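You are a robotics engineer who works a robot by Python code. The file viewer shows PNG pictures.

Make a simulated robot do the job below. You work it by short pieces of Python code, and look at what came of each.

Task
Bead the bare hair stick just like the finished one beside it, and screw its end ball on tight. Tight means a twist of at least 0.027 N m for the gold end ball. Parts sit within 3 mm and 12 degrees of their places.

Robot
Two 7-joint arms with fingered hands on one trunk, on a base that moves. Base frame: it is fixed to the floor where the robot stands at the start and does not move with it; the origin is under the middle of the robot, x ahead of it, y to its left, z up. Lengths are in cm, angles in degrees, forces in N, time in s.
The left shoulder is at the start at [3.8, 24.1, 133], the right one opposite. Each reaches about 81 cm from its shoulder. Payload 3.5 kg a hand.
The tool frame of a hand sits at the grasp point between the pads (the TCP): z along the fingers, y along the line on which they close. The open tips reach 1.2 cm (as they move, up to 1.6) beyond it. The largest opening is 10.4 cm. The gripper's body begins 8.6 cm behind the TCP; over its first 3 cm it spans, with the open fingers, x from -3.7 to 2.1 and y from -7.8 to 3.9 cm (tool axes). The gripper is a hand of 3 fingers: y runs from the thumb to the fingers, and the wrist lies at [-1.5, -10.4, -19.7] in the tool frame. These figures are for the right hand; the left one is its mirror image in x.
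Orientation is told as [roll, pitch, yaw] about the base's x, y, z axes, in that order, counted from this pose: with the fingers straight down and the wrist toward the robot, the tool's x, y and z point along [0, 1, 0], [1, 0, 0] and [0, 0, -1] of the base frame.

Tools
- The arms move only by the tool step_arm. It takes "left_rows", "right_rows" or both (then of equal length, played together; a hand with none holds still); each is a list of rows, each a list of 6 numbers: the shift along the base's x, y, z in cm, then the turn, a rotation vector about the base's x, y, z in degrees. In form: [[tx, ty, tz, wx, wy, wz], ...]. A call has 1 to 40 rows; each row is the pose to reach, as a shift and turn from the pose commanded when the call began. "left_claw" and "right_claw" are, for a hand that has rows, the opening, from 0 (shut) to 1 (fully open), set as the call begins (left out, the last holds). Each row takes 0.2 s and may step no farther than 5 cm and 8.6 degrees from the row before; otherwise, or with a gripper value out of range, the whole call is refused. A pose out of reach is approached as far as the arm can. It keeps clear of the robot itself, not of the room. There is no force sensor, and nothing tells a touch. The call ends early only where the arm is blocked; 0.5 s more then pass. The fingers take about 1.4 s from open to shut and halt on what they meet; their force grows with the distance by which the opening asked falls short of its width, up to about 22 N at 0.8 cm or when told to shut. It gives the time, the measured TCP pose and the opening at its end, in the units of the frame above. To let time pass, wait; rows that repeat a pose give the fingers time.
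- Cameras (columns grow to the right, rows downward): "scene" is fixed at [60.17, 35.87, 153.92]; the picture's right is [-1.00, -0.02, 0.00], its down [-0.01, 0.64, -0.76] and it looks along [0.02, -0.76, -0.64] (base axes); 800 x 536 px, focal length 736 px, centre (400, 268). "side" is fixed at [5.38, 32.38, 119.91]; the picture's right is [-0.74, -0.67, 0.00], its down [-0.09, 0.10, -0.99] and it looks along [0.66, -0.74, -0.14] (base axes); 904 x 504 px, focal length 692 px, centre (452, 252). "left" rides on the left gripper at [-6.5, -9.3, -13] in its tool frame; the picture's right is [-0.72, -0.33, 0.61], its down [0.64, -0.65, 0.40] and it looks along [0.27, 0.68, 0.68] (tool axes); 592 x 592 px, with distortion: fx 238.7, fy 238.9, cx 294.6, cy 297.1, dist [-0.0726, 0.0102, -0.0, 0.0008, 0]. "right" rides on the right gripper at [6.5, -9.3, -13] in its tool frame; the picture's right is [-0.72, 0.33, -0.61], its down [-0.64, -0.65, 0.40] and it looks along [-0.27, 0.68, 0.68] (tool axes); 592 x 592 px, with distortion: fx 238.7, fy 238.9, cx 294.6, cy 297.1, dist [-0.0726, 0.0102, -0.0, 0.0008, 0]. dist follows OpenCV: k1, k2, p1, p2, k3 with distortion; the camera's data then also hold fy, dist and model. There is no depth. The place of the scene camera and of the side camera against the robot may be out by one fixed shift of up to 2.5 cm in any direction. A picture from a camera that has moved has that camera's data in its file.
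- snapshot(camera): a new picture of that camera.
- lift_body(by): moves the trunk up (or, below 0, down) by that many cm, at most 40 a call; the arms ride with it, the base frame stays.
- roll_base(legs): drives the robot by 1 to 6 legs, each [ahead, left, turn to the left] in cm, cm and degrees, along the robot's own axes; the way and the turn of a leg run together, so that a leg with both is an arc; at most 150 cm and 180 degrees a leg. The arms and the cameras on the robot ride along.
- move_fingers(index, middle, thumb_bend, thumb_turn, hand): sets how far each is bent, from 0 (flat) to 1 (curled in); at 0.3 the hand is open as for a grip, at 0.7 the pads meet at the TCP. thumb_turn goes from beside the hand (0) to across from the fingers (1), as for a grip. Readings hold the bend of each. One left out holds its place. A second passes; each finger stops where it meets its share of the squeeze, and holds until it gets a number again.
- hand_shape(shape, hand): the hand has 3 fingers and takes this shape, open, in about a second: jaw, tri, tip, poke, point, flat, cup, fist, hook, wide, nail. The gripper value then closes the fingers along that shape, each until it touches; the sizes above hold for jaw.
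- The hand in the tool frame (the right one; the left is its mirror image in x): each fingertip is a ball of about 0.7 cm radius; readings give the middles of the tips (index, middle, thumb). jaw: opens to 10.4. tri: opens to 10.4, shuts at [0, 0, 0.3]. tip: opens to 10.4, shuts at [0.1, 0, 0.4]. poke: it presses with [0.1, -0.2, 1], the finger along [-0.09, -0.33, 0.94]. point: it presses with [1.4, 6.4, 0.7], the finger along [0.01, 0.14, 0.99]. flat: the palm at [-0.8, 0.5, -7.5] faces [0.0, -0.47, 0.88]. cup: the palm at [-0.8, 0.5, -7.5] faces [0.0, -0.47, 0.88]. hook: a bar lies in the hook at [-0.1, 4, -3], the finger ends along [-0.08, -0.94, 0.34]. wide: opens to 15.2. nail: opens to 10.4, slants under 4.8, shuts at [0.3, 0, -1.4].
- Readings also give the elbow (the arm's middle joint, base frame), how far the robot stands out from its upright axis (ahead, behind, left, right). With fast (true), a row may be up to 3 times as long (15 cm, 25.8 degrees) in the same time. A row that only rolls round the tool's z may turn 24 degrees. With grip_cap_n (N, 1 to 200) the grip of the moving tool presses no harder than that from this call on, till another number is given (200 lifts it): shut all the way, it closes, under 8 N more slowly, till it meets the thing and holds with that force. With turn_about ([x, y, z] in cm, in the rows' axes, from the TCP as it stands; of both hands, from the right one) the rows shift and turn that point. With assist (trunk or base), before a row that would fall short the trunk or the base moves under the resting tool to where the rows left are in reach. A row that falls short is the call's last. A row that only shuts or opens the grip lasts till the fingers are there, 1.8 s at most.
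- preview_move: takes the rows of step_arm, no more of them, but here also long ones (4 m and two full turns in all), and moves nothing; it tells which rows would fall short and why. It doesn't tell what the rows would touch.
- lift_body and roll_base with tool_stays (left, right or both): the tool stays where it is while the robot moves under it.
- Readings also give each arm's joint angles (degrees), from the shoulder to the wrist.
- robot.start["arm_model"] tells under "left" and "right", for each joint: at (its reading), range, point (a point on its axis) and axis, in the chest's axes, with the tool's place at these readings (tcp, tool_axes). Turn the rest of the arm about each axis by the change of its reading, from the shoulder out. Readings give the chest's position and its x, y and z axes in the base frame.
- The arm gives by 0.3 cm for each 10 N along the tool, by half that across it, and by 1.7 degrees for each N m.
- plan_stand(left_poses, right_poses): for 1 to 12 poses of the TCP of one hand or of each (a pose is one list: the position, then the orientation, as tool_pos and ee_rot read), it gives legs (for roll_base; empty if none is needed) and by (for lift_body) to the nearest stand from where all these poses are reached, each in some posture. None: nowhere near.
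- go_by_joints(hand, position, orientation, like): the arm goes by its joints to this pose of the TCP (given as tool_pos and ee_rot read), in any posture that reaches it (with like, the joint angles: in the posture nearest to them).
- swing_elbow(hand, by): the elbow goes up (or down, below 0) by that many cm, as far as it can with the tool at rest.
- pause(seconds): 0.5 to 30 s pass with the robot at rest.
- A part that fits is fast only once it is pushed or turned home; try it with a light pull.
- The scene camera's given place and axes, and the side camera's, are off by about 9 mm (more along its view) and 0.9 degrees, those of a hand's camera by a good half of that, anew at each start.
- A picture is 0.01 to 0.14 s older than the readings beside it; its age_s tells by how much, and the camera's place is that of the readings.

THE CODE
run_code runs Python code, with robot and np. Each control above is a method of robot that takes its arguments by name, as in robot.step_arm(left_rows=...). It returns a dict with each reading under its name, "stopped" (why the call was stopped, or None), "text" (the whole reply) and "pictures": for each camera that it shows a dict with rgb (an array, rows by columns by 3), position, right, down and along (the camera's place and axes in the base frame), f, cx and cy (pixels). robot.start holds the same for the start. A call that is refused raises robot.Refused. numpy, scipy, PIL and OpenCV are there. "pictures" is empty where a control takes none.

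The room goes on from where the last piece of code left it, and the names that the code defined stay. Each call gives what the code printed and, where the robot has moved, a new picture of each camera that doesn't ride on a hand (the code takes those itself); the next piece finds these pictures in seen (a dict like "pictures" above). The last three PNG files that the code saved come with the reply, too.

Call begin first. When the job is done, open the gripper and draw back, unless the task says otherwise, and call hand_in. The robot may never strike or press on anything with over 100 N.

Request:
begin()

```text
The code runs in /workdir/runs/start0.
t: 0.0
left_tool_pos: [47.03, -4.75, 126.65]
left_ee_rot: [-0.1, 0.0, 0.0]
left_gripper_width: 10.35
left_shape: jaw
left_bend: [0.3, 0.3, 0.3, 0.97]
left_fingertips: [[-0.61, 5.82, 0.34], [1.1, 5.78, 0.39], [-0.04, -5.91, 0.19]]
left_joint angles: [88.8, -1.5, -59.3, 91.1, 44.6, -114.4, 70.5]
left_elbow: [34.23, 20.89, 132.43]
right_tool_pos: [31.9, -43.02, 116.35]
right_ee_rot: [0.0, 0.0, -0.1]
right_gripper_width: 10.36
right_shape: jaw
right_bend: [0.3, 0.3, 0.3, 0.97]
right_fingertips: [[0.65, 5.72, 0.29], [-1.09, 5.96, 0.34], [0.02, -5.85, 0.22]]
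right_joint angles: [9.1, 146.7, -42.7, 135.9, 35.9, 0.0, 92.0]
right_elbow: [3.28, -42.47, 157.32]
trunk travel left (down, up): [-42.5, 32.9]
robot x, y, heading: [0.14, 0.34, -0.1]
stands out: [54.6, 24.0, 30.3, 50.7]
chest position: [1.78, 0.06, 133.05]
chest axes: [[0.9988, 0.0, -0.0495], [0.0, 1.0, 0.0], [0.0495, 0.0, 0.9988]]
at 0 s; pictures: scene, side
```

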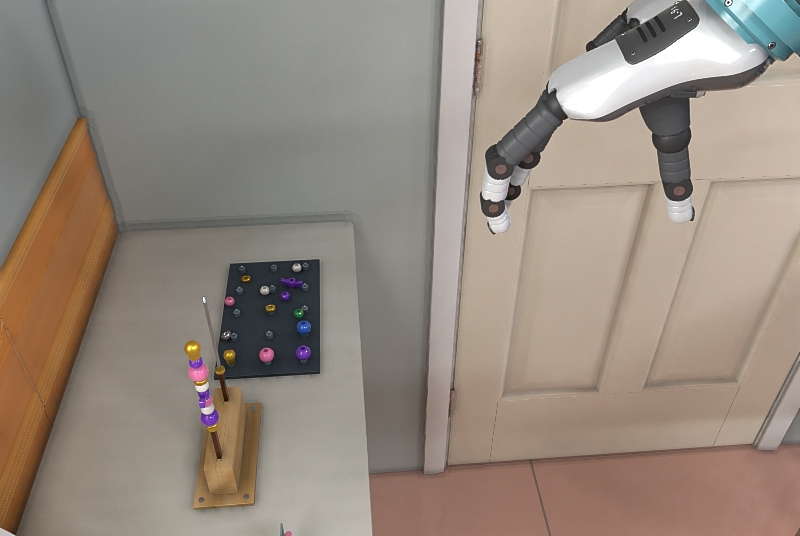

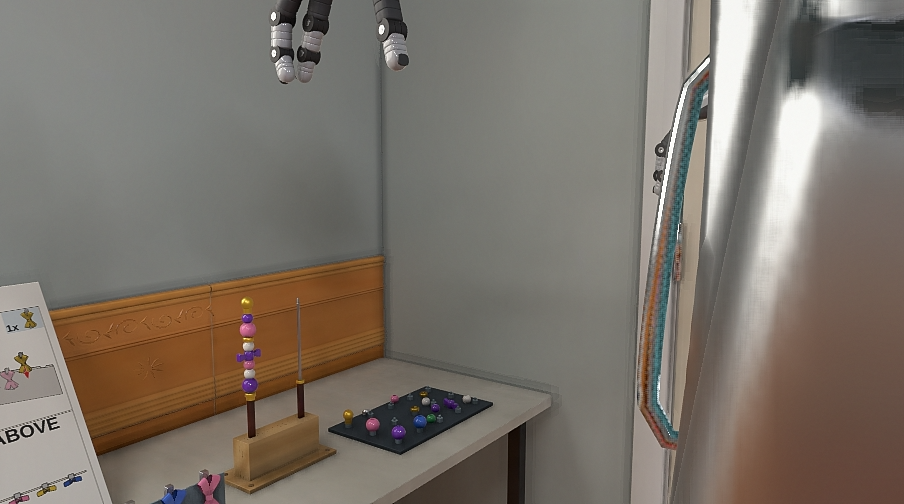

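```python
import numpy as np, cv2, json
from PIL import Image
print(robot.start.keys())
print(robot.start['arm_model'])
for k,v in robot.start['pictures'].items():
    print(k,{a:b for a,b in v.items() if a!='rgb'})
def save(img,name,crop=None,s=1):
    im=Image.fromarray(img)
    if crop: im=im.crop(crop)
    if s!=1: im=im.resize((int(im.width*s),int(im.height*s)),Image.LANCZOS)
    im.save(name)
save(robot.start['pictures']['scene']['rgb'],'a.png',(160,240,360,520),4)
save(robot.start['pictures']['side']['rgb'],'b.png',(210,280,510,500),4)
r=robot.snapshot(camera='left')
print(r['text'])
print({a:b for a,b in r['pictures']['left'].items() if a!='rgb'})
save(r['pictures']['left']['rgb'],'c.png',None,1.6)
```

```text
dict_keys(['stopped', 'text', 't', 'left_tool_pos', 'left_ee_rot', 'left_gripper_width', 'left_shape', 'left_bend', 'left_fingertips', 'left_joint angles', 'left_elbow', 'right_tool_pos', 'right_ee_rot', 'right_gripper_width', 'right_shape', 'right_bend', 'right_fingertips', 'right_joint angles', 'right_elbow', 'trunk travel left (down, up)', 'robot x, y, heading', 'stands out', 'chest position', 'chest axes', 'pictures', 'arm_model'])
{'left': {'at': [88.78, -1.53, -59.28, 91.1, 44.57, -114.37, 70.53], 'range': [[-66.0, 170.0], [-23.0, 147.0], [-147.0, 147.0], [2.0, 144.0], [-164.0, 164.0], [-115.0, 115.0], [-172.0, 172.0]], 'point': [[2.0, 17.35, 0.0], [2.0, 24.05, 0.0], [11.04, 23.81, -0.19], [32.11, 20.78, 0.83], [34.7, 13.0, 5.35], [34.11, -3.25, 15.03], [37.63, -3.25, 10.81]], 'axis': [[0.0, -1.0, 0.0], [0.0213, 0.0, 0.9998], [-0.9994, 0.0267, 0.0213], [-0.0319, -0.5106, -0.8592], [0.0312, 0.8587, -0.5115], [-0.7239, -0.3335, -0.604], [-0.6407, 0.0, 0.7678]], 'slides': [False, False, False, False, False, False, False], 'tcp': [45.52, -4.76, -4.15], 'tool_axes':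 [[-0.0002, 1.0, -0.0001], [0.9988, 0.0002, 0.0496], [0.0496, -0.0001, -0.9988]]}, 'right': {'at': [9.09, 146.68, -42.68, 135.89, 35.9, 0.0, 92.0], 'range': [[-66.0, 170.0], [-23.0, 147.0], [-147.0, 147.0], [2.0, 144.0], [-164.0, 164.0], [-115.0, 115.0], [-172.0, 172.0]], 'point': [[2.0, -17.35, 0.0], [2.0, -24.05, 0.0], [0.81, -29.02, 7.47], [0.27, -42.25, 24.16], [7.34, -44.51, 18.45], [19.47, -44.51, 3.92], [23.0, -44.51, -0.3]], 'axis': [[0.0, -1.0, 0.0], [-0.9875, 0.0, -0.1579], [-0.132, -0.5494, 0.8251], [0.6056, 0.6143, 0.5058], [0.641, 0.0001, -0.7676], [0.7671, 0.0348, 0.6406], [0.641, 0.0001, -0.7676]], 'slides': [False, False, False, False, False, False, False], 'tcp': [30.89, -43.0, -15.25], 'tool_axes': [[0.0, 1.0, 0.0001], [0.9988, 0.0, 0.05], [0.05, 0.0001, -0.9988]]}}
scene {'position': array([ 60.17,  35.87, 153.92]), 'right': array([-0.9998, -0.0202,  0.    ]), 'down': array([-0.013 ,  0.6444, -0.7646]), 'along': array([ 0.0154, -0.7644, -0.6445]), 'f': 736.3, 'cx': 400.0, 'cy': 268.0, 'age_s': 0.023}
right {'position': array([ 22.75, -36.47, 129.3 ]), 'right': array([ 0.3241, -0.72  ,  0.6137]), 'down': array([-0.6531, -0.6396, -0.4054]), 'along': array([ 0.6845, -0.2694, -0.6775]), 'f': 238.7, 'cx': 294.6, 'cy': 297.1, 'fy': 238.9, 'dist': array([-0.0726,  0.0102, -0.    ,  0.0008,  0.    ]), 'model': 'radial', 'age_s': 0.025}
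left {'position': array([ 37.64, -11.2 , 139.59]), 'right': array([-0.3253, -0.7198, -0.6132]), 'down': array([-0.6531,  0.64  , -0.4048]), 'along': array([ 0.6839,  0.2688, -0.6784]), 'f': 238.7, 'cx': 294.6, 'cy': 297.1, 'fy': 238.9, 'dist': array([-0.0726,  0.0102, -0.    ,  0.0008,  0.    ]), 'model': 'radial', 'age_s': 0.045}
side {'position': array([  5.38,  32.38, 119.91]), 'right': array([-0.7447, -0.6674,  0.    ]), 'down': array([-0.0913,  0.1019, -0.9906]), 'along': array([ 0.6612, -0.7377, -0.1368]), 'f': 692.4, 'cx': 452.0, 'cy': 252.0, 'age_s': 0.032}
taken
{'position': array([ 37.64, -11.2 , 139.59]), 'right': array([-0.3253, -0.7198, -0.6132]), 'down': array([-0.6531,  0.64  , -0.4048]), 'along': array([ 0.6839,  0.2688, -0.6784]), 'f': 238.7, 'cx': 294.6, 'cy': 297.1, 'fy': 238.9, 'dist': array([-0.0726,  0.0102, -0.    ,  0.0008,  0.    ]), 'model': 'radial', 'age_s': 0.045}
at 0 s; pictures: a.png, b.png, c.png
```

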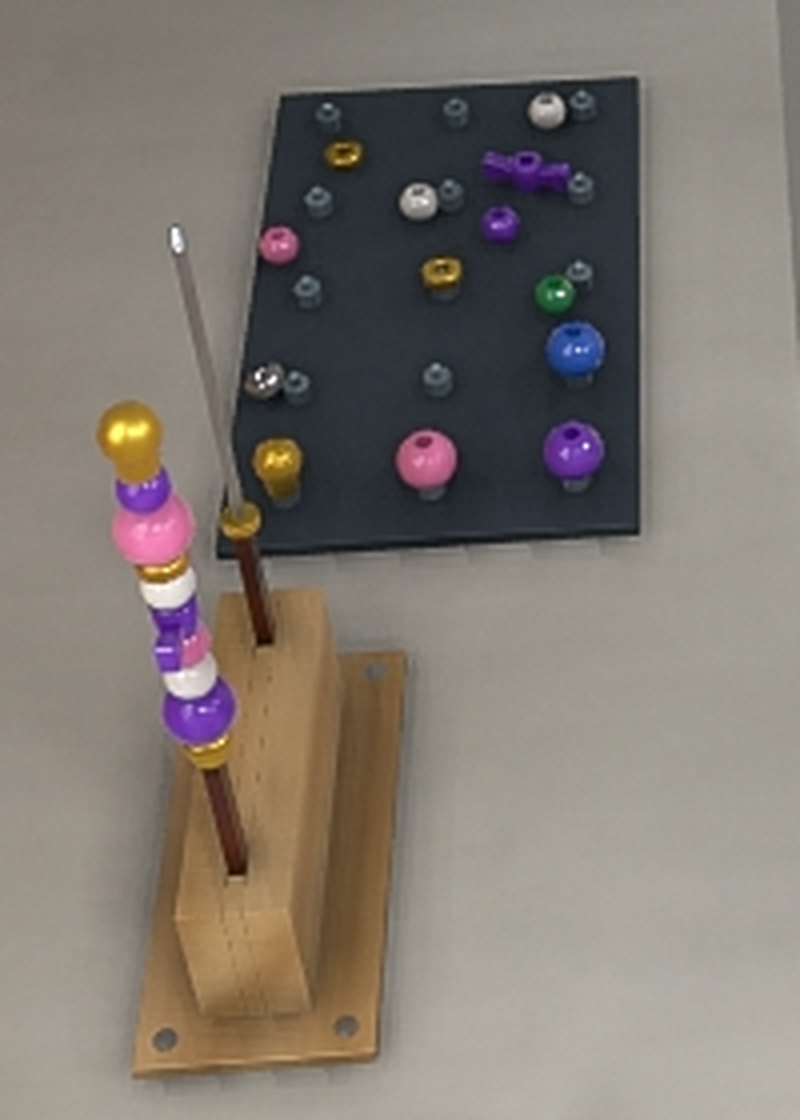

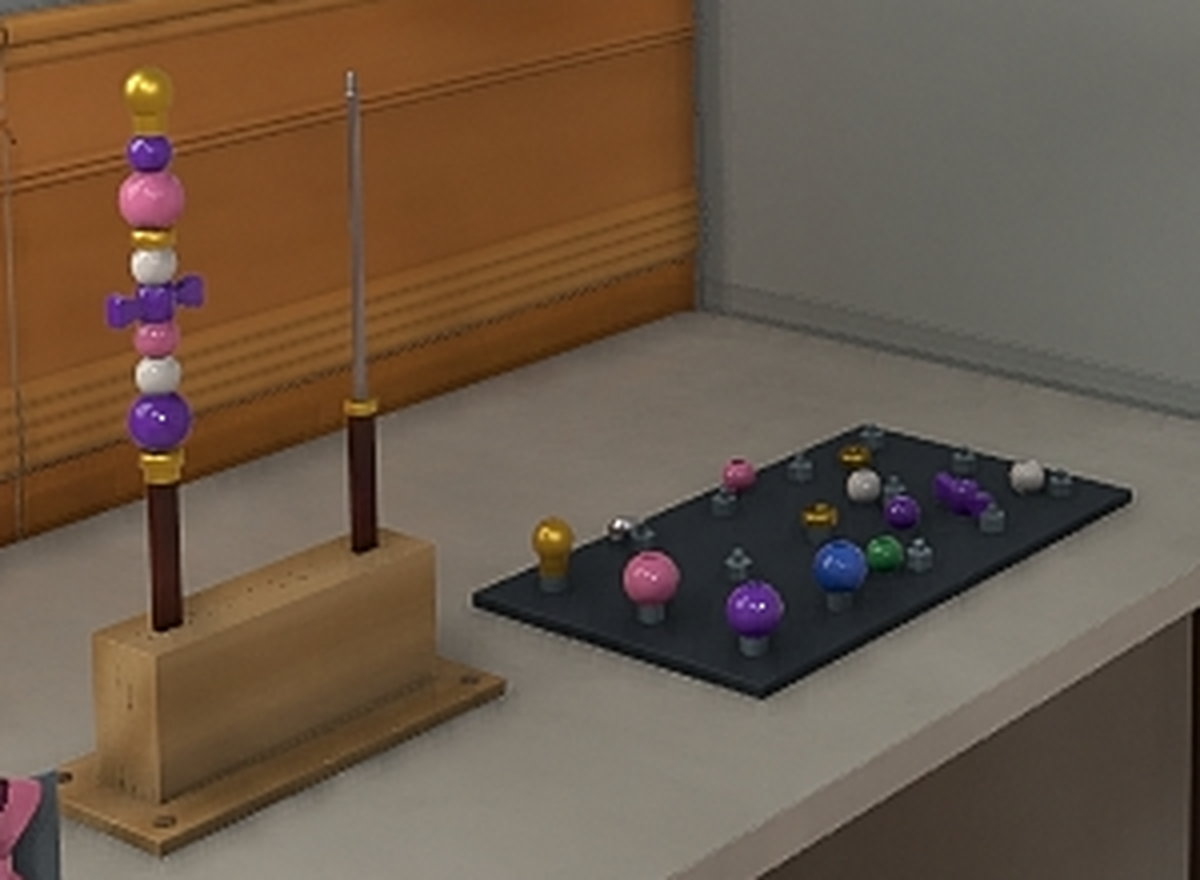

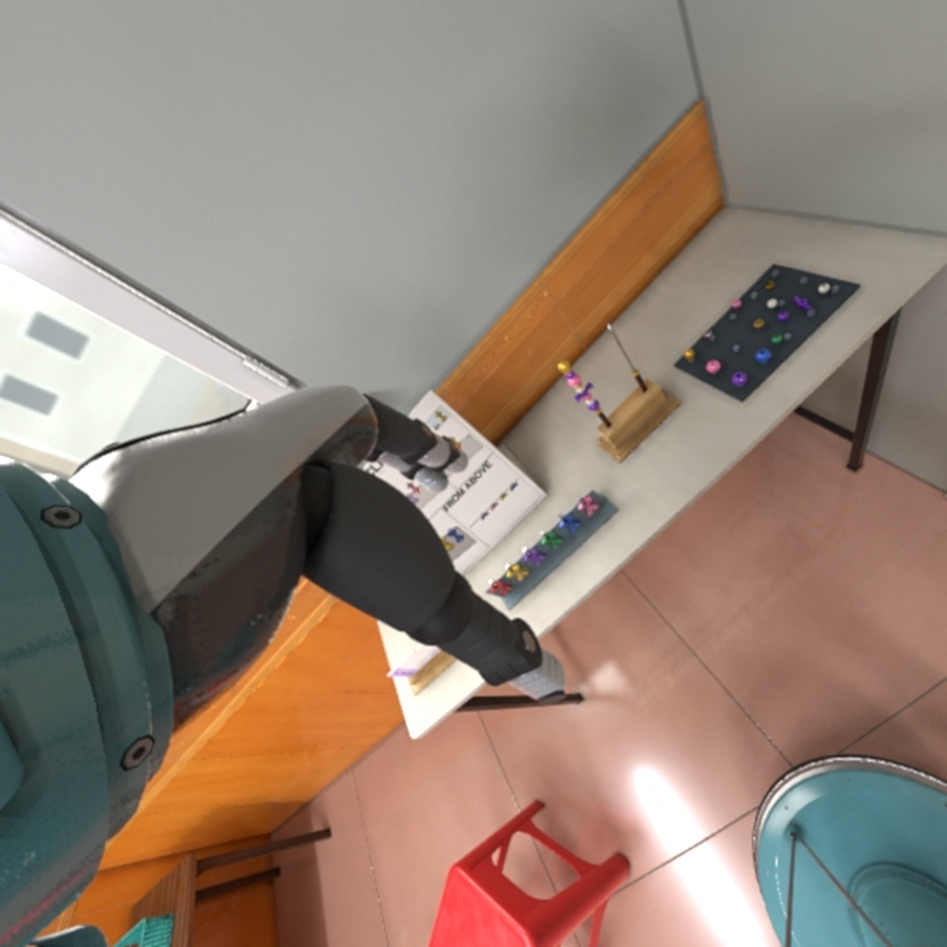

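```python
from scipy.spatial.transform import Rotation as Rot
def ray(c,u,v):
    if 'dist' in c and c['dist'] is not None:
        K=np.array([[c['f'],0,c['cx']],[0,c.get('fy',c['f']),c['cy']],[0,0,1]])
        p=cv2.undistortPointsIter(np.array([[[u,v]]],float),K,np.array(c['dist'],float),None,None,(3,100,1e-9))[0,0]
        x,y=p
    else:
        x=(u-c['cx'])/c['f']; y=(v-c['cy'])/c['f']
    d=np.array(c['right'])*x+np.array(c['down'])*y+np.array(c['along'])
    return np.array(c['position'],float),d/np.linalg.norm(d)
def proj(c,P):
    P=np.atleast_2d(np.array(P,float))-c['position']
    x=P@c['right'];y=P@c['down'];z=P@c['along']
    x=x/z;y=y/z
    if 'dist' in c and c['dist'] is not None:
        k1,k2,p1,p2,k3=c['dist'];r2=x*x+y*y
        s=1+k1*r2+k2*r2*r2+k3*r2**3
        x,y=x*s+2*p1*x*y+p2*(r2+2*x*x),y*s+p1*(r2+2*y*y)+2*p2*x*y
    return np.squeeze(np.c_[c['cx']+c['f']*x,c['cy']+c.get('fy',c['f'])*y])
def tri(rs):
    A=np.zeros((3,3));b=np.zeros(3)
    for o,d in rs:
        M=np.eye(3)-np.outer(d,d);A+=M;b+=M@o
    p=np.linalg.solve(A,b)
    return p,[round(float(np.linalg.norm(np.cross(p-o,d))),2) for o,d in rs]
np.set_printoptions(precision=2,suppress=True,linewidth=160)
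S=robot.start['pictures']
pts={'tip':((177,228),(350,72),(610,326)),
'collar':((240,520),(361,407),(637,374)),
'ball_ref':((129,433),(149,92),(564,367)),
'ball':((278,460),(552,538),(690,354)),
'Pink':((427,459),(651,578),(713,367)),
'Purple':((573,451),(754,607),(739,379)),
'Blue':((575,349),(840,566),(763,356)),
'white1':((547,110),(1027,476),(823,288)),
'white2':((419,201),(864,486),(772,304)),
'pink':((279,244),(738,475),(736,303)),
'purple':((500,225),(902,511),(783,315)),
'gold1':((441,271),(820,515),(759,324)),
'gold2':((343,154),(854,456),(770,286)),
'bow':((527,170),(965,496),(803,303)),
'matFL':((218,552),(473,597),(675,364)),
'matFR':((640,532),(763,690),(742,399)),
'matBR':((638,77),(1132,492),(859,285)),
}
for k,(a,b,c) in pts.items():
    r1=ray(S['scene'],160+a[0]/4,240+a[1]/4);r2=ray(S['side'],210+b[0]/4,280+b[1]/4);r3=ray(S['left'],c[0]/1.6,c[1]/1.6)
    print(k,*tri([r1,r2]),*tri([r1,r2,r3]))
save(S['right']['rgb'],'c.png',None,1.6)
```

```text
tip [ 82.22 -21.96 100.89] [0.12, 0.12] [ 82.86 -23.77  99.81] [0.54, 1.31, 1.37]
collar [ 82.45 -22.16  89.08] [0.1, 0.1] [ 82.99 -23.88  87.83] [0.54, 1.3, 1.43]
ball_ref [ 81.44 -13.82 101.59] [0.15, 0.15] [ 82.04 -15.27 100.57] [0.49, 1.17, 1.2]
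ball [ 84.51 -32.11  80.99] [0.1, 0.1] [ 85.21 -34.2   79.62] [0.7, 1.29, 1.45]
Pink [ 79.62 -32.73  80.51] [0.12, 0.12] [ 80.12 -34.63  79.28] [0.67, 1.18, 1.36]
Purple [ 74.68 -33.22  80.56] [0.17, 0.17] [ 75.07 -35.14  79.36] [0.75, 1.17, 1.4]
Blue [ 75.22 -38.18  80.49] [0.17, 0.17] [ 75.58 -40.18  79.34] [0.75, 1.17, 1.42]
white1 [ 78.12 -52.35  79.52] [0.13, 0.13] [ 78.59 -54.65  78.45] [0.79, 1.13, 1.4]
white2 [ 82.27 -46.83  79.58] [0.11, 0.11] [ 82.81 -49.04  78.41] [0.72, 1.18, 1.41]
pink [ 87.09 -44.25  79.61] [0.08, 0.08] [ 87.91 -46.58  78.37] [0.77, 1.17, 1.35]
purple [ 79.   -45.58  79.62] [0.17, 0.17] [ 79.57 -47.93  78.42] [0.87, 1.18, 1.45]
gold1 [ 80.77 -42.72  79.85] [0.13, 0.13] [ 81.27 -44.87  78.65] [0.72, 1.2, 1.43]
gold2 [ 85.74 -49.81  79.28] [0.1, 0.1] [ 86.34 -52.09  78.09] [0.7, 1.21, 1.44]
bow [ 78.43 -48.78  79.54] [0.14, 0.14] [ 78.93 -51.12  78.39] [0.82, 1.18, 1.46]
matFL [ 86.42 -29.82  78.85] [0.07, 0.07] [ 87.32 -32.02  77.34] [0.76, 1.32, 1.46]
matFR [ 72.31 -31.3   78.72] [0.22, 0.22] [ 72.82 -33.39  77.41] [0.91, 1.16, 1.4]
matBR [ 74.9  -55.37  78.77] [0.13, 0.13] [ 75.25 -57.61  77.78] [0.78, 1.09, 1.4]
at 0 s; pictures: c.png
```

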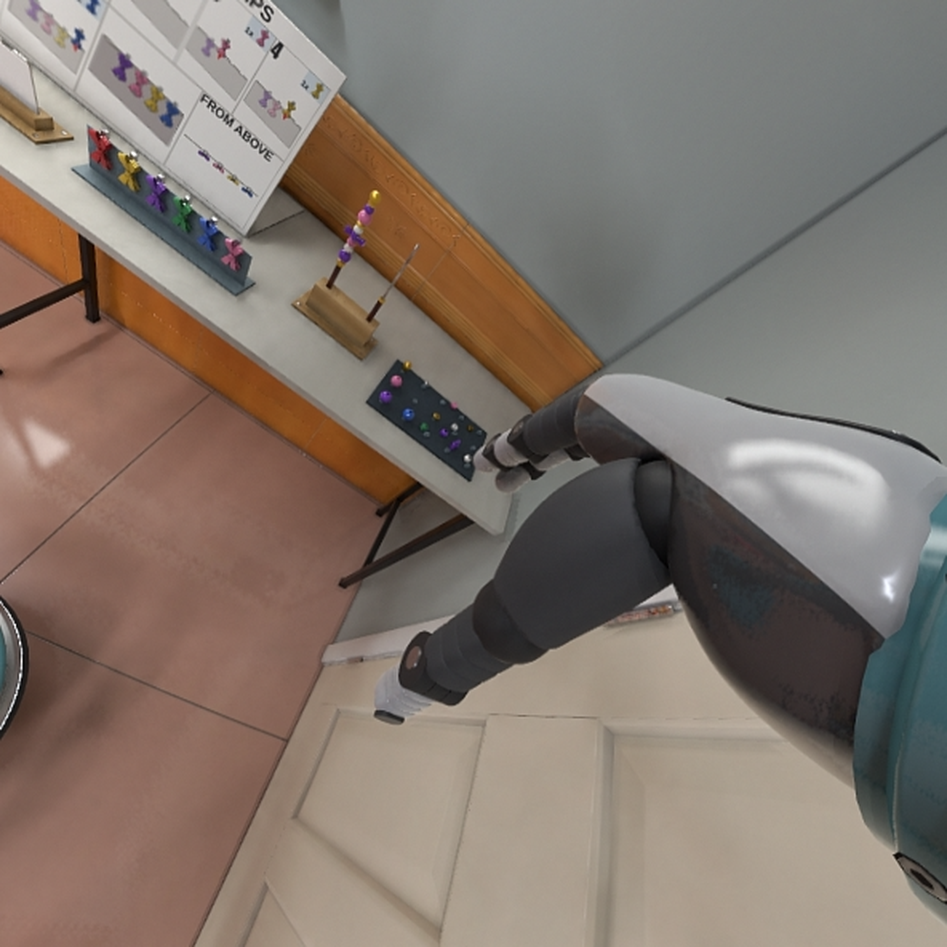

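```python
def onz(c,u,v,z):
    o,d=ray(c,u,v);return o+d*(z-o[2])/d[2]
for n,p in dict(tblFR=(353,222),tblBR=(119,232),tblF=(372,530),tblB=(18,530)).items():
    print(n,onz(S['scene'],*p,78.4))
print('floor wall',onz(S['scene'],425,472,1),onz(S['scene'],750,447,1))
for n,p in dict(tblFL=(415,738),tblBR=(725,207),tblF=(900,305),clipsR=(619,510),clipsL=(508,608),cardR=(546,495)).items():
    print(n,onz(S['left'],p[0]/1.6,p[1]/1.6,77))
for n,p in dict(leg=(855,468),legL=(580,698),stool=(628,860),stool2=(541,803)).items():
    print(n,onz(S['left'],p[0]/1.6,p[1]/1.6,0))
for n,p in dict(base=(755,830),base2=(790,770),base3=(850,757),base4=(765,900)).items():
    print(n,onz(S['left'],p[0]/1.6,p[1]/1.6,25))
for n,p in dict(tblFR=(497,534),tblF=(0,172),).items():
    print(n,onz(S['right'],p[0]/1.6,p[1]/1.6,77))
pts2={'tip':((610,326),(417,244)),'collar':((637,374),(381,299)),'ref':((564,367),(375,197)),'Pink':((713,367),(396,381)),'Purple':((739,379),(386,397)),'ball':((690,354),(408,365)),'white1':((823,288),(468,459)),'cardTR':((432,391),(346,77)),'cardBR':((546,495),(245,234))}
for k,(a,b) in pts2.items():
    print(k,*tri([ray(S['left'],a[0]/1.6,a[1]/1.6),ray(S['right'],b[0]/1.6,b[1]/1.6)]))
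print(robot.plan_stand(right_poses=[[83,-24,102,0,0,0],[88,-47,79,0,0,0],[78,-55,79,0,0,0],[75,-35,79,0,0,0],[85,-34,79,0,0,0]]))
```

```text
tblFR [ 70.3 -65.8  78.4]
tblBR [109.63 -62.17  78.4 ]
tblF [64.19 -8.16 78.4 ]
tblB [103.8   -7.36  78.4 ]
floor wall [ 56.21 -68.87   1.  ] [-25.1  -77.82   1.  ]
tblFL [56.88 48.71 77.  ]
tblBR [110.6  -67.03  77.  ]
tblF [ 68.1  -58.59  77.  ]
clipsR [70.21 -8.17 77.  ]
clipsL [67.79 18.93 77.  ]
cardR [82.44  1.08 77.  ]
leg [ 74.01 -65.76   0.  ]
legL [62.55 44.87  0.  ]
stool [20.04 53.78  0.  ]
stool2 [41.16 74.09  0.  ]
base [19.65 12.9  25.  ]
base2 [25.76 -0.14 25.  ]
base3 [ 23.54 -11.1   25.  ]
base4 [ 9.97 18.73 25.  ]
tblFR [ 68.11 -67.63  77.  ]
tblF [59.13 22.6  77.  ]
tip [ 79.38 -23.91 101.6 ] [0.26, 0.26]
collar [ 79.31 -23.97  90.33] [0.34, 0.34]
ref [ 78.72 -15.8  102.36] [0.2, 0.2]
Pink [ 77.41 -34.49  81.11] [0.56, 0.56]
Purple [ 72.68 -35.12  80.97] [0.55, 0.55]
ball [ 81.99 -34.03  81.97] [0.45, 0.45]
white1 [ 76.71 -54.61  79.39] [0.6, 0.6]
cardTR [ 92.67   1.7  106.02] [0.06, 0.06]
cardBR [78.99  0.46 81.2 ] [0.44, 0.44]
{'stopped': None, 'text': 'legs: [[22.5, -7.5, 0.0]]\nby: -30.0', 'legs': [[22.5, -7.5, 0.0]], 'by': -30.0, 'pictures': {}}
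at 0 s; pictures: scene, side
```

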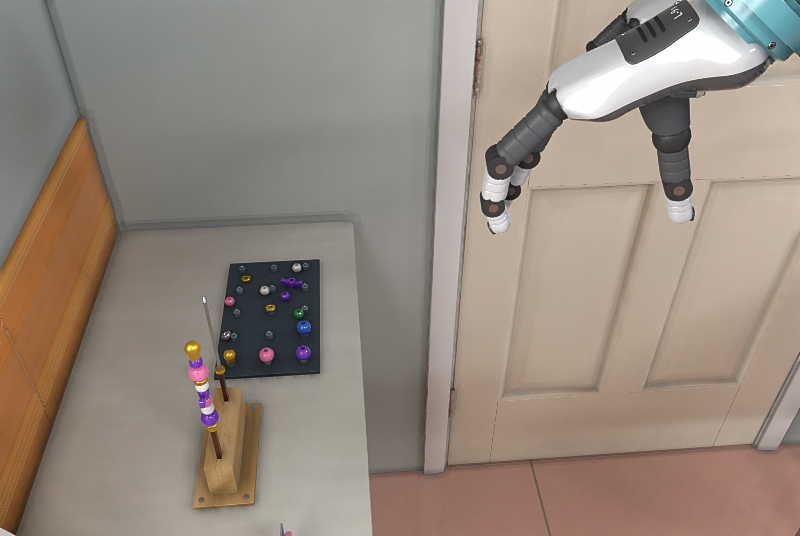

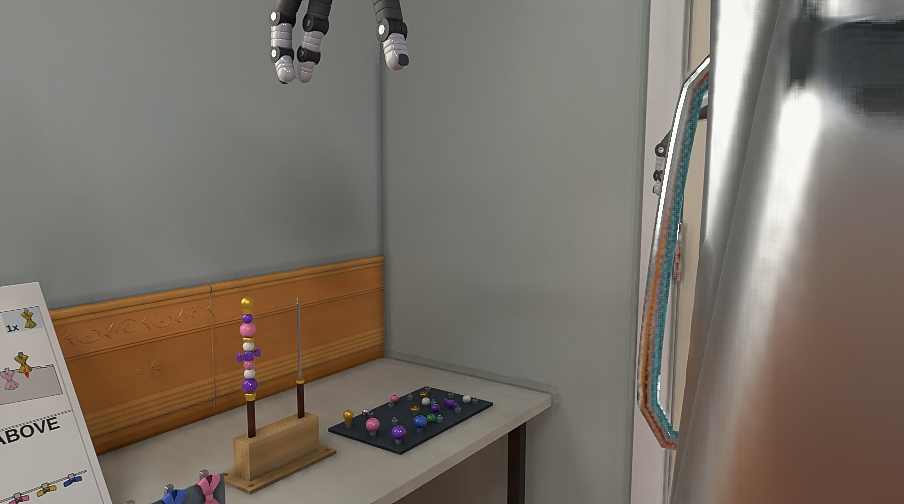

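```python
R0=np.array([[0,1,0],[1,0,0],[0,0,-1.]]).T
def rpy2R(e): return Rot.from_euler('xyz',e,degrees=True).as_matrix()@R0
def R2rpy(R): return Rot.from_matrix(R@R0.T).as_euler('xyz',degrees=True)
ST={}
def upd(r):
    for k,v in r.items():
        if k not in('pictures','text'): ST[k]=v
    return r
upd(robot.start)
def pose(h): return np.array(ST[h+'_tool_pos'],float),rpy2R(ST[h+'_ee_rot'])
def show(h=None):
    for a in ([h] if h else ['left','right']):
        print(a,ST[a+'_tool_pos'],ST[a+'_ee_rot'],'w',ST[a+'_gripper_width'],'elb',ST[a+'_elbow'],'q',ST[a+'_joint angles'])
    if ST.get('stopped'): print('STOPPED',ST['stopped'])
r=upd(robot.roll_base(legs=[[27,-4,0]]))
print(r['text'])
```

```text
t: 1.8
left_tool_pos: [74.37, -8.76, 126.54]
left_ee_rot: [0.0, 0.2, 0.2]
left_gripper_width: 10.35
left_shape: jaw
left_bend: [0.3, 0.3, 0.3, 0.97]
left_fingertips: [[-0.61, 5.82, 0.34], [1.1, 5.78, 0.39], [-0.04, -5.91, 0.19]]
left_joint angles: [88.8, -1.5, -59.3, 91.0, 44.6, -114.4, 70.5]
left_elbow: [60.91, 17.02, 132.01]
right_tool_pos: [59.33, -46.93, 116.22]
right_ee_rot: [0.0, 0.2, 0.1]
right_gripper_width: 10.36
right_shape: jaw
right_bend: [0.3, 0.3, 0.3, 0.97]
right_fingertips: [[0.65, 5.72, 0.29], [-1.09, 5.96, 0.34], [0.02, -5.85, 0.22]]
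right_joint angles: [9.0, 146.8, -42.6, 135.8, 35.9, 0.1, 92.0]
right_elbow: [30.45, -46.16, 157.54]
trunk travel left (down, up): [-42.5, 32.9]
robot x, y, heading: [26.78, -3.8, -0.1]
stands out: [54.9, 24.0, 30.2, 50.7]
chest position: [29.11, -3.96, 133.14]
chest axes: [[0.9987, 0.0017, -0.0519], [-0.0017, 1.0, 0.0005], [0.0519, -0.0004, 0.9987]]
at 2 s; pictures: scene, side
```

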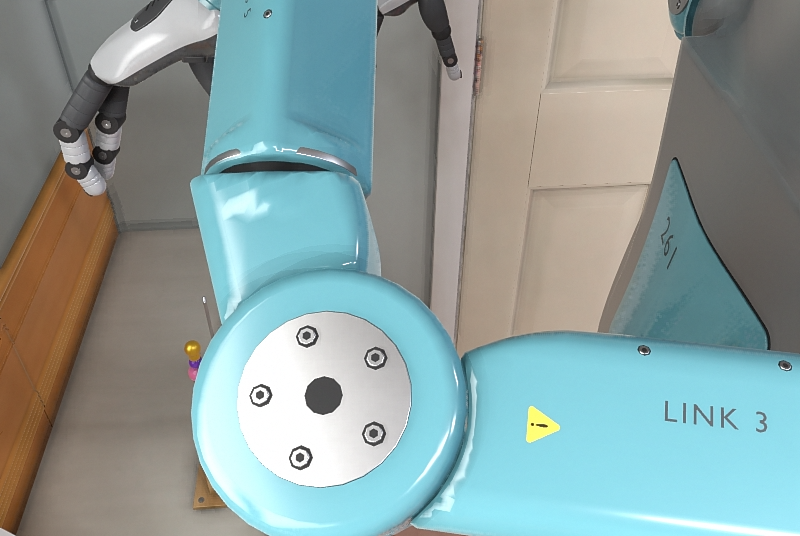

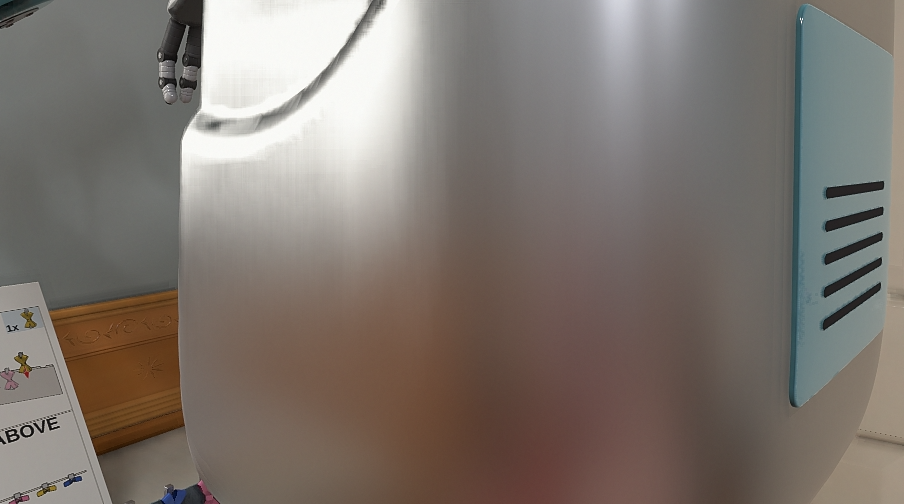

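```python
from scipy.optimize import least_squares
AM=robot.start['arm_model']
def fk(h,q,chest=None):
    m=AM[h];R=np.eye(3);t=np.zeros(3);P=[]
    for i in range(7):
        a=np.array(m['axis'][i]);a=a/np.linalg.norm(a);p=np.array(m['point'][i])
        P.append(R@p+t)
        Ri=Rot.from_rotvec(a*np.radians(q[i]-m['at'][i])).as_matrix()
        t=t+R@(p-Ri@p);R=R@Ri
    tcp=R@np.array(m['tcp'])+t;Rt=R@np.array(m['tool_axes']).T
    if chest is None: chest=(np.array(ST['chest position']),np.array(ST['chest axes']).T)
    c,C=chest
    return C@tcp+c,C@Rt,np.array(P)@C.T+c
for h in('left','right'):
    p,R,P=fk(h,ST[h+'_joint angles']);print(p,R2rpy(R),P)
def ik(h,p,R,q0,chest=None,w=0.003,elb=None):
    rg=np.array(AM[h]['range']);q0=np.clip(q0,rg[:,0]+3,rg[:,1]-3)
    def f(q):
        a,B,P=fk(h,q,chest)
        e=[a-p,Rot.from_matrix(B@R.T).as_rotvec()*20,(q-q0)*w]
        if elb is not None: e.append(0.02*(P[3]-elb))
        return np.concatenate(e)
    s=least_squares(f,q0,bounds=(rg[:,0]+2,rg[:,1]-2))
    return s.x,np.linalg.norm(s.fun[:6]),fk(h,s.x,chest)[2]
SH={}
def snap(h,tag=None):
    r=robot.snapshot(camera=h);c=r['pictures'][h]
    c=dict(c);c['tp'],c['tR']=pose(h) if h in('left','right') else (None,None);c['hand']=h
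    if tag: SH[tag]=c
    return c
a=snap('left','L0');b=snap('right','R0')
save(a['rgb'],'a.png',None,1.6);save(b['rgb'],'b.png',None,1.6)
for c in(a,b):
    print(c['tR'].T@(c['position']-c['tp']),c['tR'].T@c['along'],c['position'])
```

```text
[ 74.4   -8.59 126.61] [0.09 0.2  0.2 ] [[ 31.08  13.39 133.04]
 [ 31.07  20.09 133.05]
 [ 40.09  19.87 132.39]
 [ 61.19  16.89 132.32]
 [ 64.04   9.12 136.69]
 [ 64.02  -7.14 146.37]
 [ 67.31  -7.13 141.97]]
[ 59.28 -46.94 116.33] [-0.07  0.1   0.17] [[ 31.14 -21.31 133.03]
 [ 31.15 -28.01 133.02]
 [ 30.37 -32.97 140.56]
 [ 30.74 -46.17 157.27]
 [ 37.51 -48.43 151.21]
 [ 48.87 -48.45 136.07]
 [ 52.18 -48.45 131.68]]
[ -6.37  -9.26 -13.1 ] [0.27 0.68 0.68] [ 65.18 -15.16 139.67]
[  6.46  -9.26 -13.02] [-0.27  0.68  0.68] [ 50.1  -40.49 129.27]
at 2 s; pictures: a.png, b.png
```

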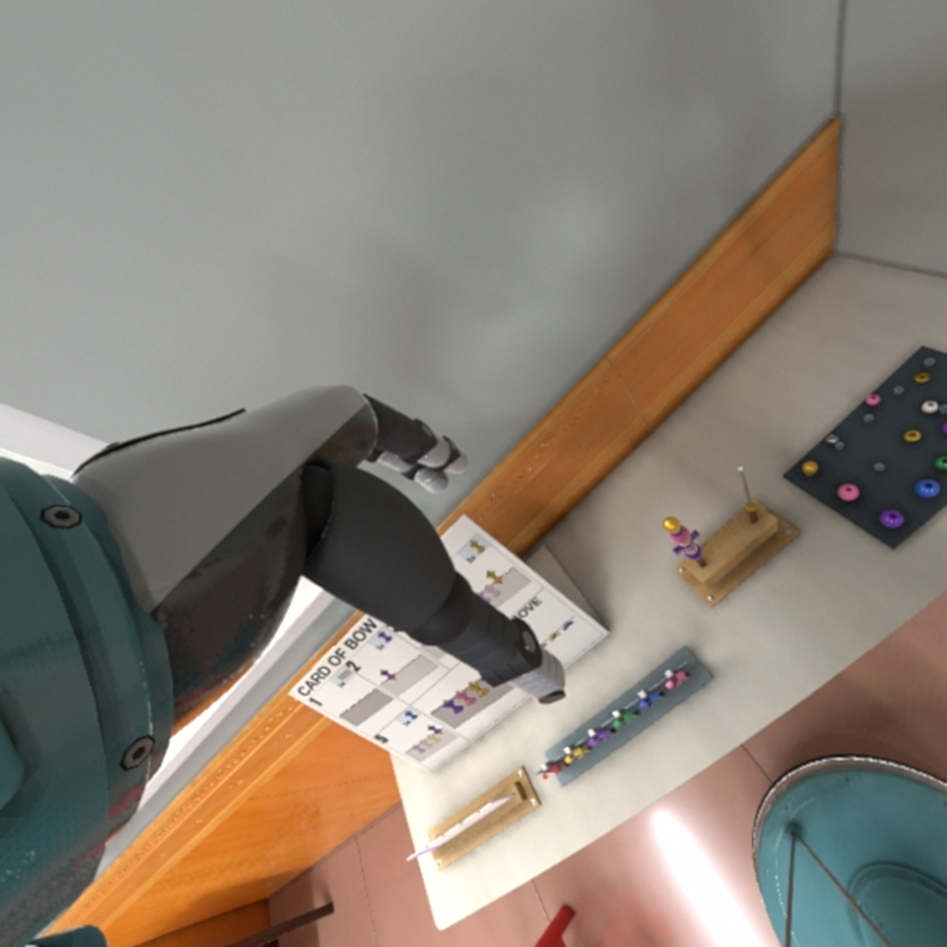

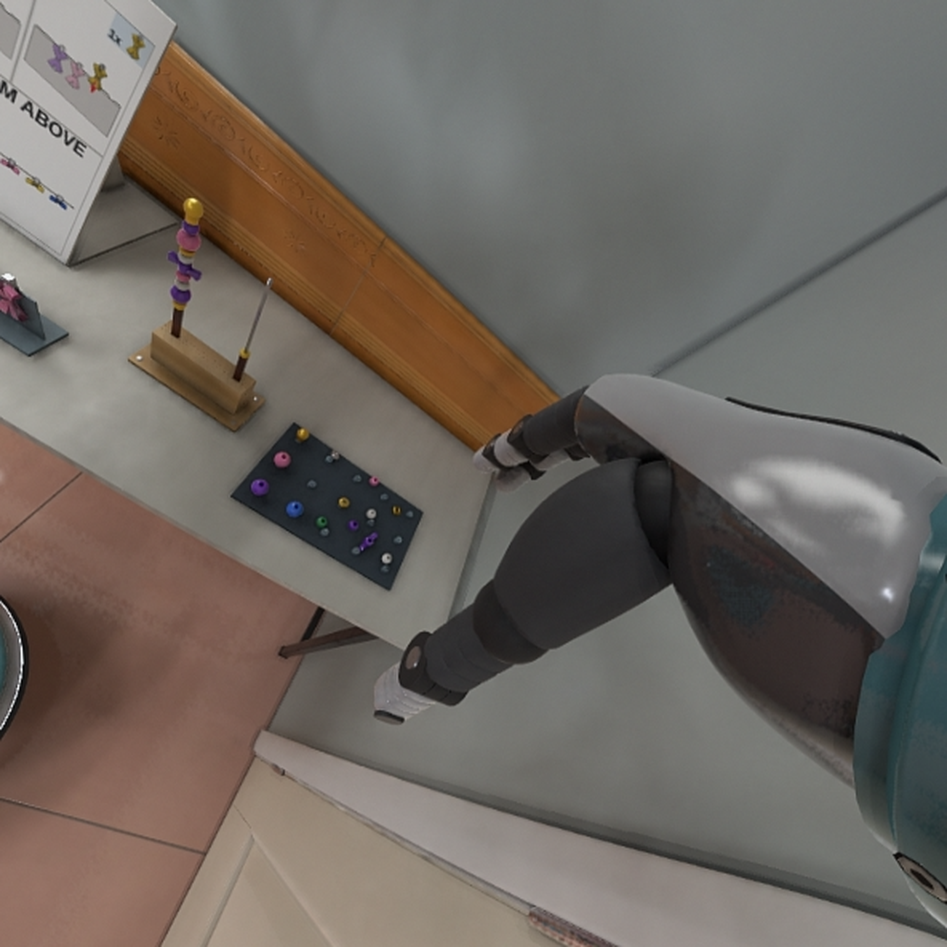

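```python
def mkrows(dp,rv,step=3.0,astep=6.0,n=None,ease=False):
    dp=np.array(dp,float);rv=np.array(rv,float)
    if n is None: n=int(max(1,np.ceil(np.linalg.norm(dp)/step),np.ceil(np.linalg.norm(rv)/astep)))
    return [list(map(float,np.r_[dp*(i+1)/n,rv*(i+1)/n])) for i in range(n)]
def rel(h,dp,rv=(0,0,0),step=3.0,astep=6.0,n=None,hold=0,**kw):
    rows=mkrows(dp,rv,step,astep,n);rows+= [rows[-1]]*hold
    r=upd(robot.step_arm(**{h+'_rows':rows},**kw))
    if r['stopped']: print('STOPPED',r['stopped'])
    return r
def delta(h,p,R):
    p0,Rc=pose(h)
    if R is None: R=Rc
    R=np.array(R,float)
    if R.shape==(3,): R=rpy2R(R)
    return np.array(p,float)-p0,Rot.from_matrix(R@Rc.T).as_rotvec(degrees=True)
def goto(h,p,R=None,**kw):
    dp,rv=delta(h,p,R);return rel(h,dp,rv,**kw)
def prev(h,p,R=None):
    dp,rv=delta(h,p,R);r=robot.preview_move(**{h+'_rows':mkrows(dp,rv)});print(r['text']);return r
prev('left',[66,2,130],[0,-40,-20])
r=goto('left',[66,2,130],[0,-40,-20]);show('left')
r=upd(robot.lift_body(by=-15));print(r['text'])
```

```text
left hand would fall short: row 7, 8 (row 7: joint 4 at its end (1 is at the shoulder); short by 0.9 cm and 3.0 degrees; the last pose is in reach with the trunk moved by -15.0 cm; with assist the robot looks for a place from which the rows are in reach)
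left fingertips at the last pose, as now bent (base frame): [[69.9, -0.1, 133.6], [70.6, 1.5, 133.6], [61.7, 3.6, 126.2]]
left [67.42, 0.02, 129.44] [-1.0, -33.0, -15.9] w 10.35 elb [58.08, 32.98, 134.61] q [94.4, 30.5, -71.4, 143.9, 35.2, -101.2, 83.9]
t: 5.9
left_tool_pos: [70.1, 0.01, 111.17]
left_ee_rot: [-2.9, -27.7, -15.0]
left_gripper_width: 10.35
left_shape: jaw
left_bend: [0.3, 0.3, 0.3, 0.97]
left_fingertips: [[-0.61, 5.82, 0.34], [1.1, 5.78, 0.39], [-0.04, -5.91, 0.19]]
left_joint angles: [76.6, 22.2, -55.4, 143.9, 26.3, -111.1, 67.1]
left_elbow: [61.31, 29.18, 108.57]
right_tool_pos: [60.55, -46.77, 98.95]
right_ee_rot: [0.0, 5.1, 0.1]
right_gripper_width: 10.36
right_shape: jaw
right_bend: [0.3, 0.3, 0.3, 0.97]
right_fingertips: [[0.65, 5.72, 0.29], [-1.09, 5.96, 0.34], [0.02, -5.85, 0.22]]
right_joint angles: [10.4, 146.3, -43.3, 136.4, 55.7, -0.5, 71.6]
right_elbow: [35.75, -46.34, 142.04]
trunk travel left (down, up): [-27.5, 47.9]
robot x, y, heading: [26.74, -3.8, -0.1]
stands out: [49.8, 24.0, 40.8, 50.8]
chest position: [32.37, -3.98, 118.19]
chest axes: [[0.9892, 0.0017, -0.1465], [-0.0017, 1.0, 0.0001], [0.1465, 0.0001, 0.9892]]
the left hand was carried 2.7 cm aside
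the right hand was carried 1.5 cm aside
at 6 s; pictures: scene, side
```

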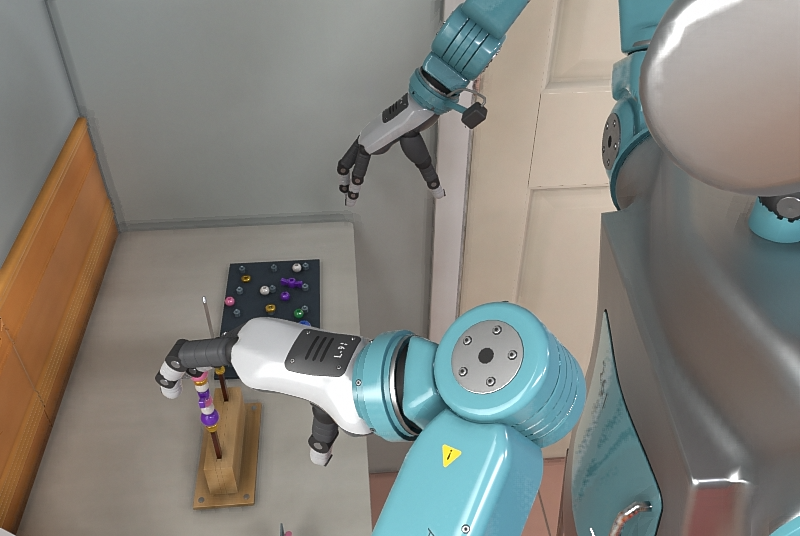

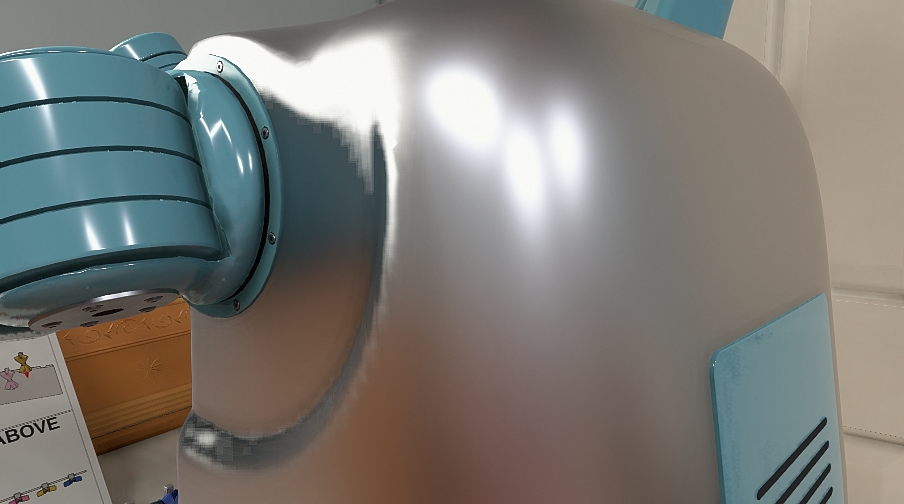

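```python
prev('right',[78,-46,92],[0,0,0])
goto('right',[78,-46,92],[0,0,0]);show('right')
c=snap('right','R1');save(c['rgb'],'a.png',None,1.6)
goto('right',[78,-46,92],[0,0,0]);show('right')
c=snap('right','R1b');
print(c['position'],SH['R1']['position'])
save(c['rgb'],'b.png',(80,150,380,450),3.5)
```

```text
every row is in reach
right fingertips at the last pose, as now bent (base frame): [[83.9, -45.6, 91.4], [84.0, -47.3, 91.3], [72.2, -46.2, 91.5]]
right [77.93, -46.1, 91.77] [0.3, 0.2, 0.1] w 10.4 elb [48.59, -50.86, 131.77] q [-28.3, 131.2, -3.4, 107.2, 54.8, -10.9, 77.6]
right [78.03, -46.11, 92.0] [-0.2, -0.3, -0.1] w 10.4 elb [48.19, -51.08, 131.42] q [-27.8, 130.1, -2.5, 107.9, 53.7, -12.5, 77.6]
[ 68.74 -39.56 104.85] [ 68.86 -39.59 104.9 ]
at 8 s; pictures: scene, side, a.png, b.png
```

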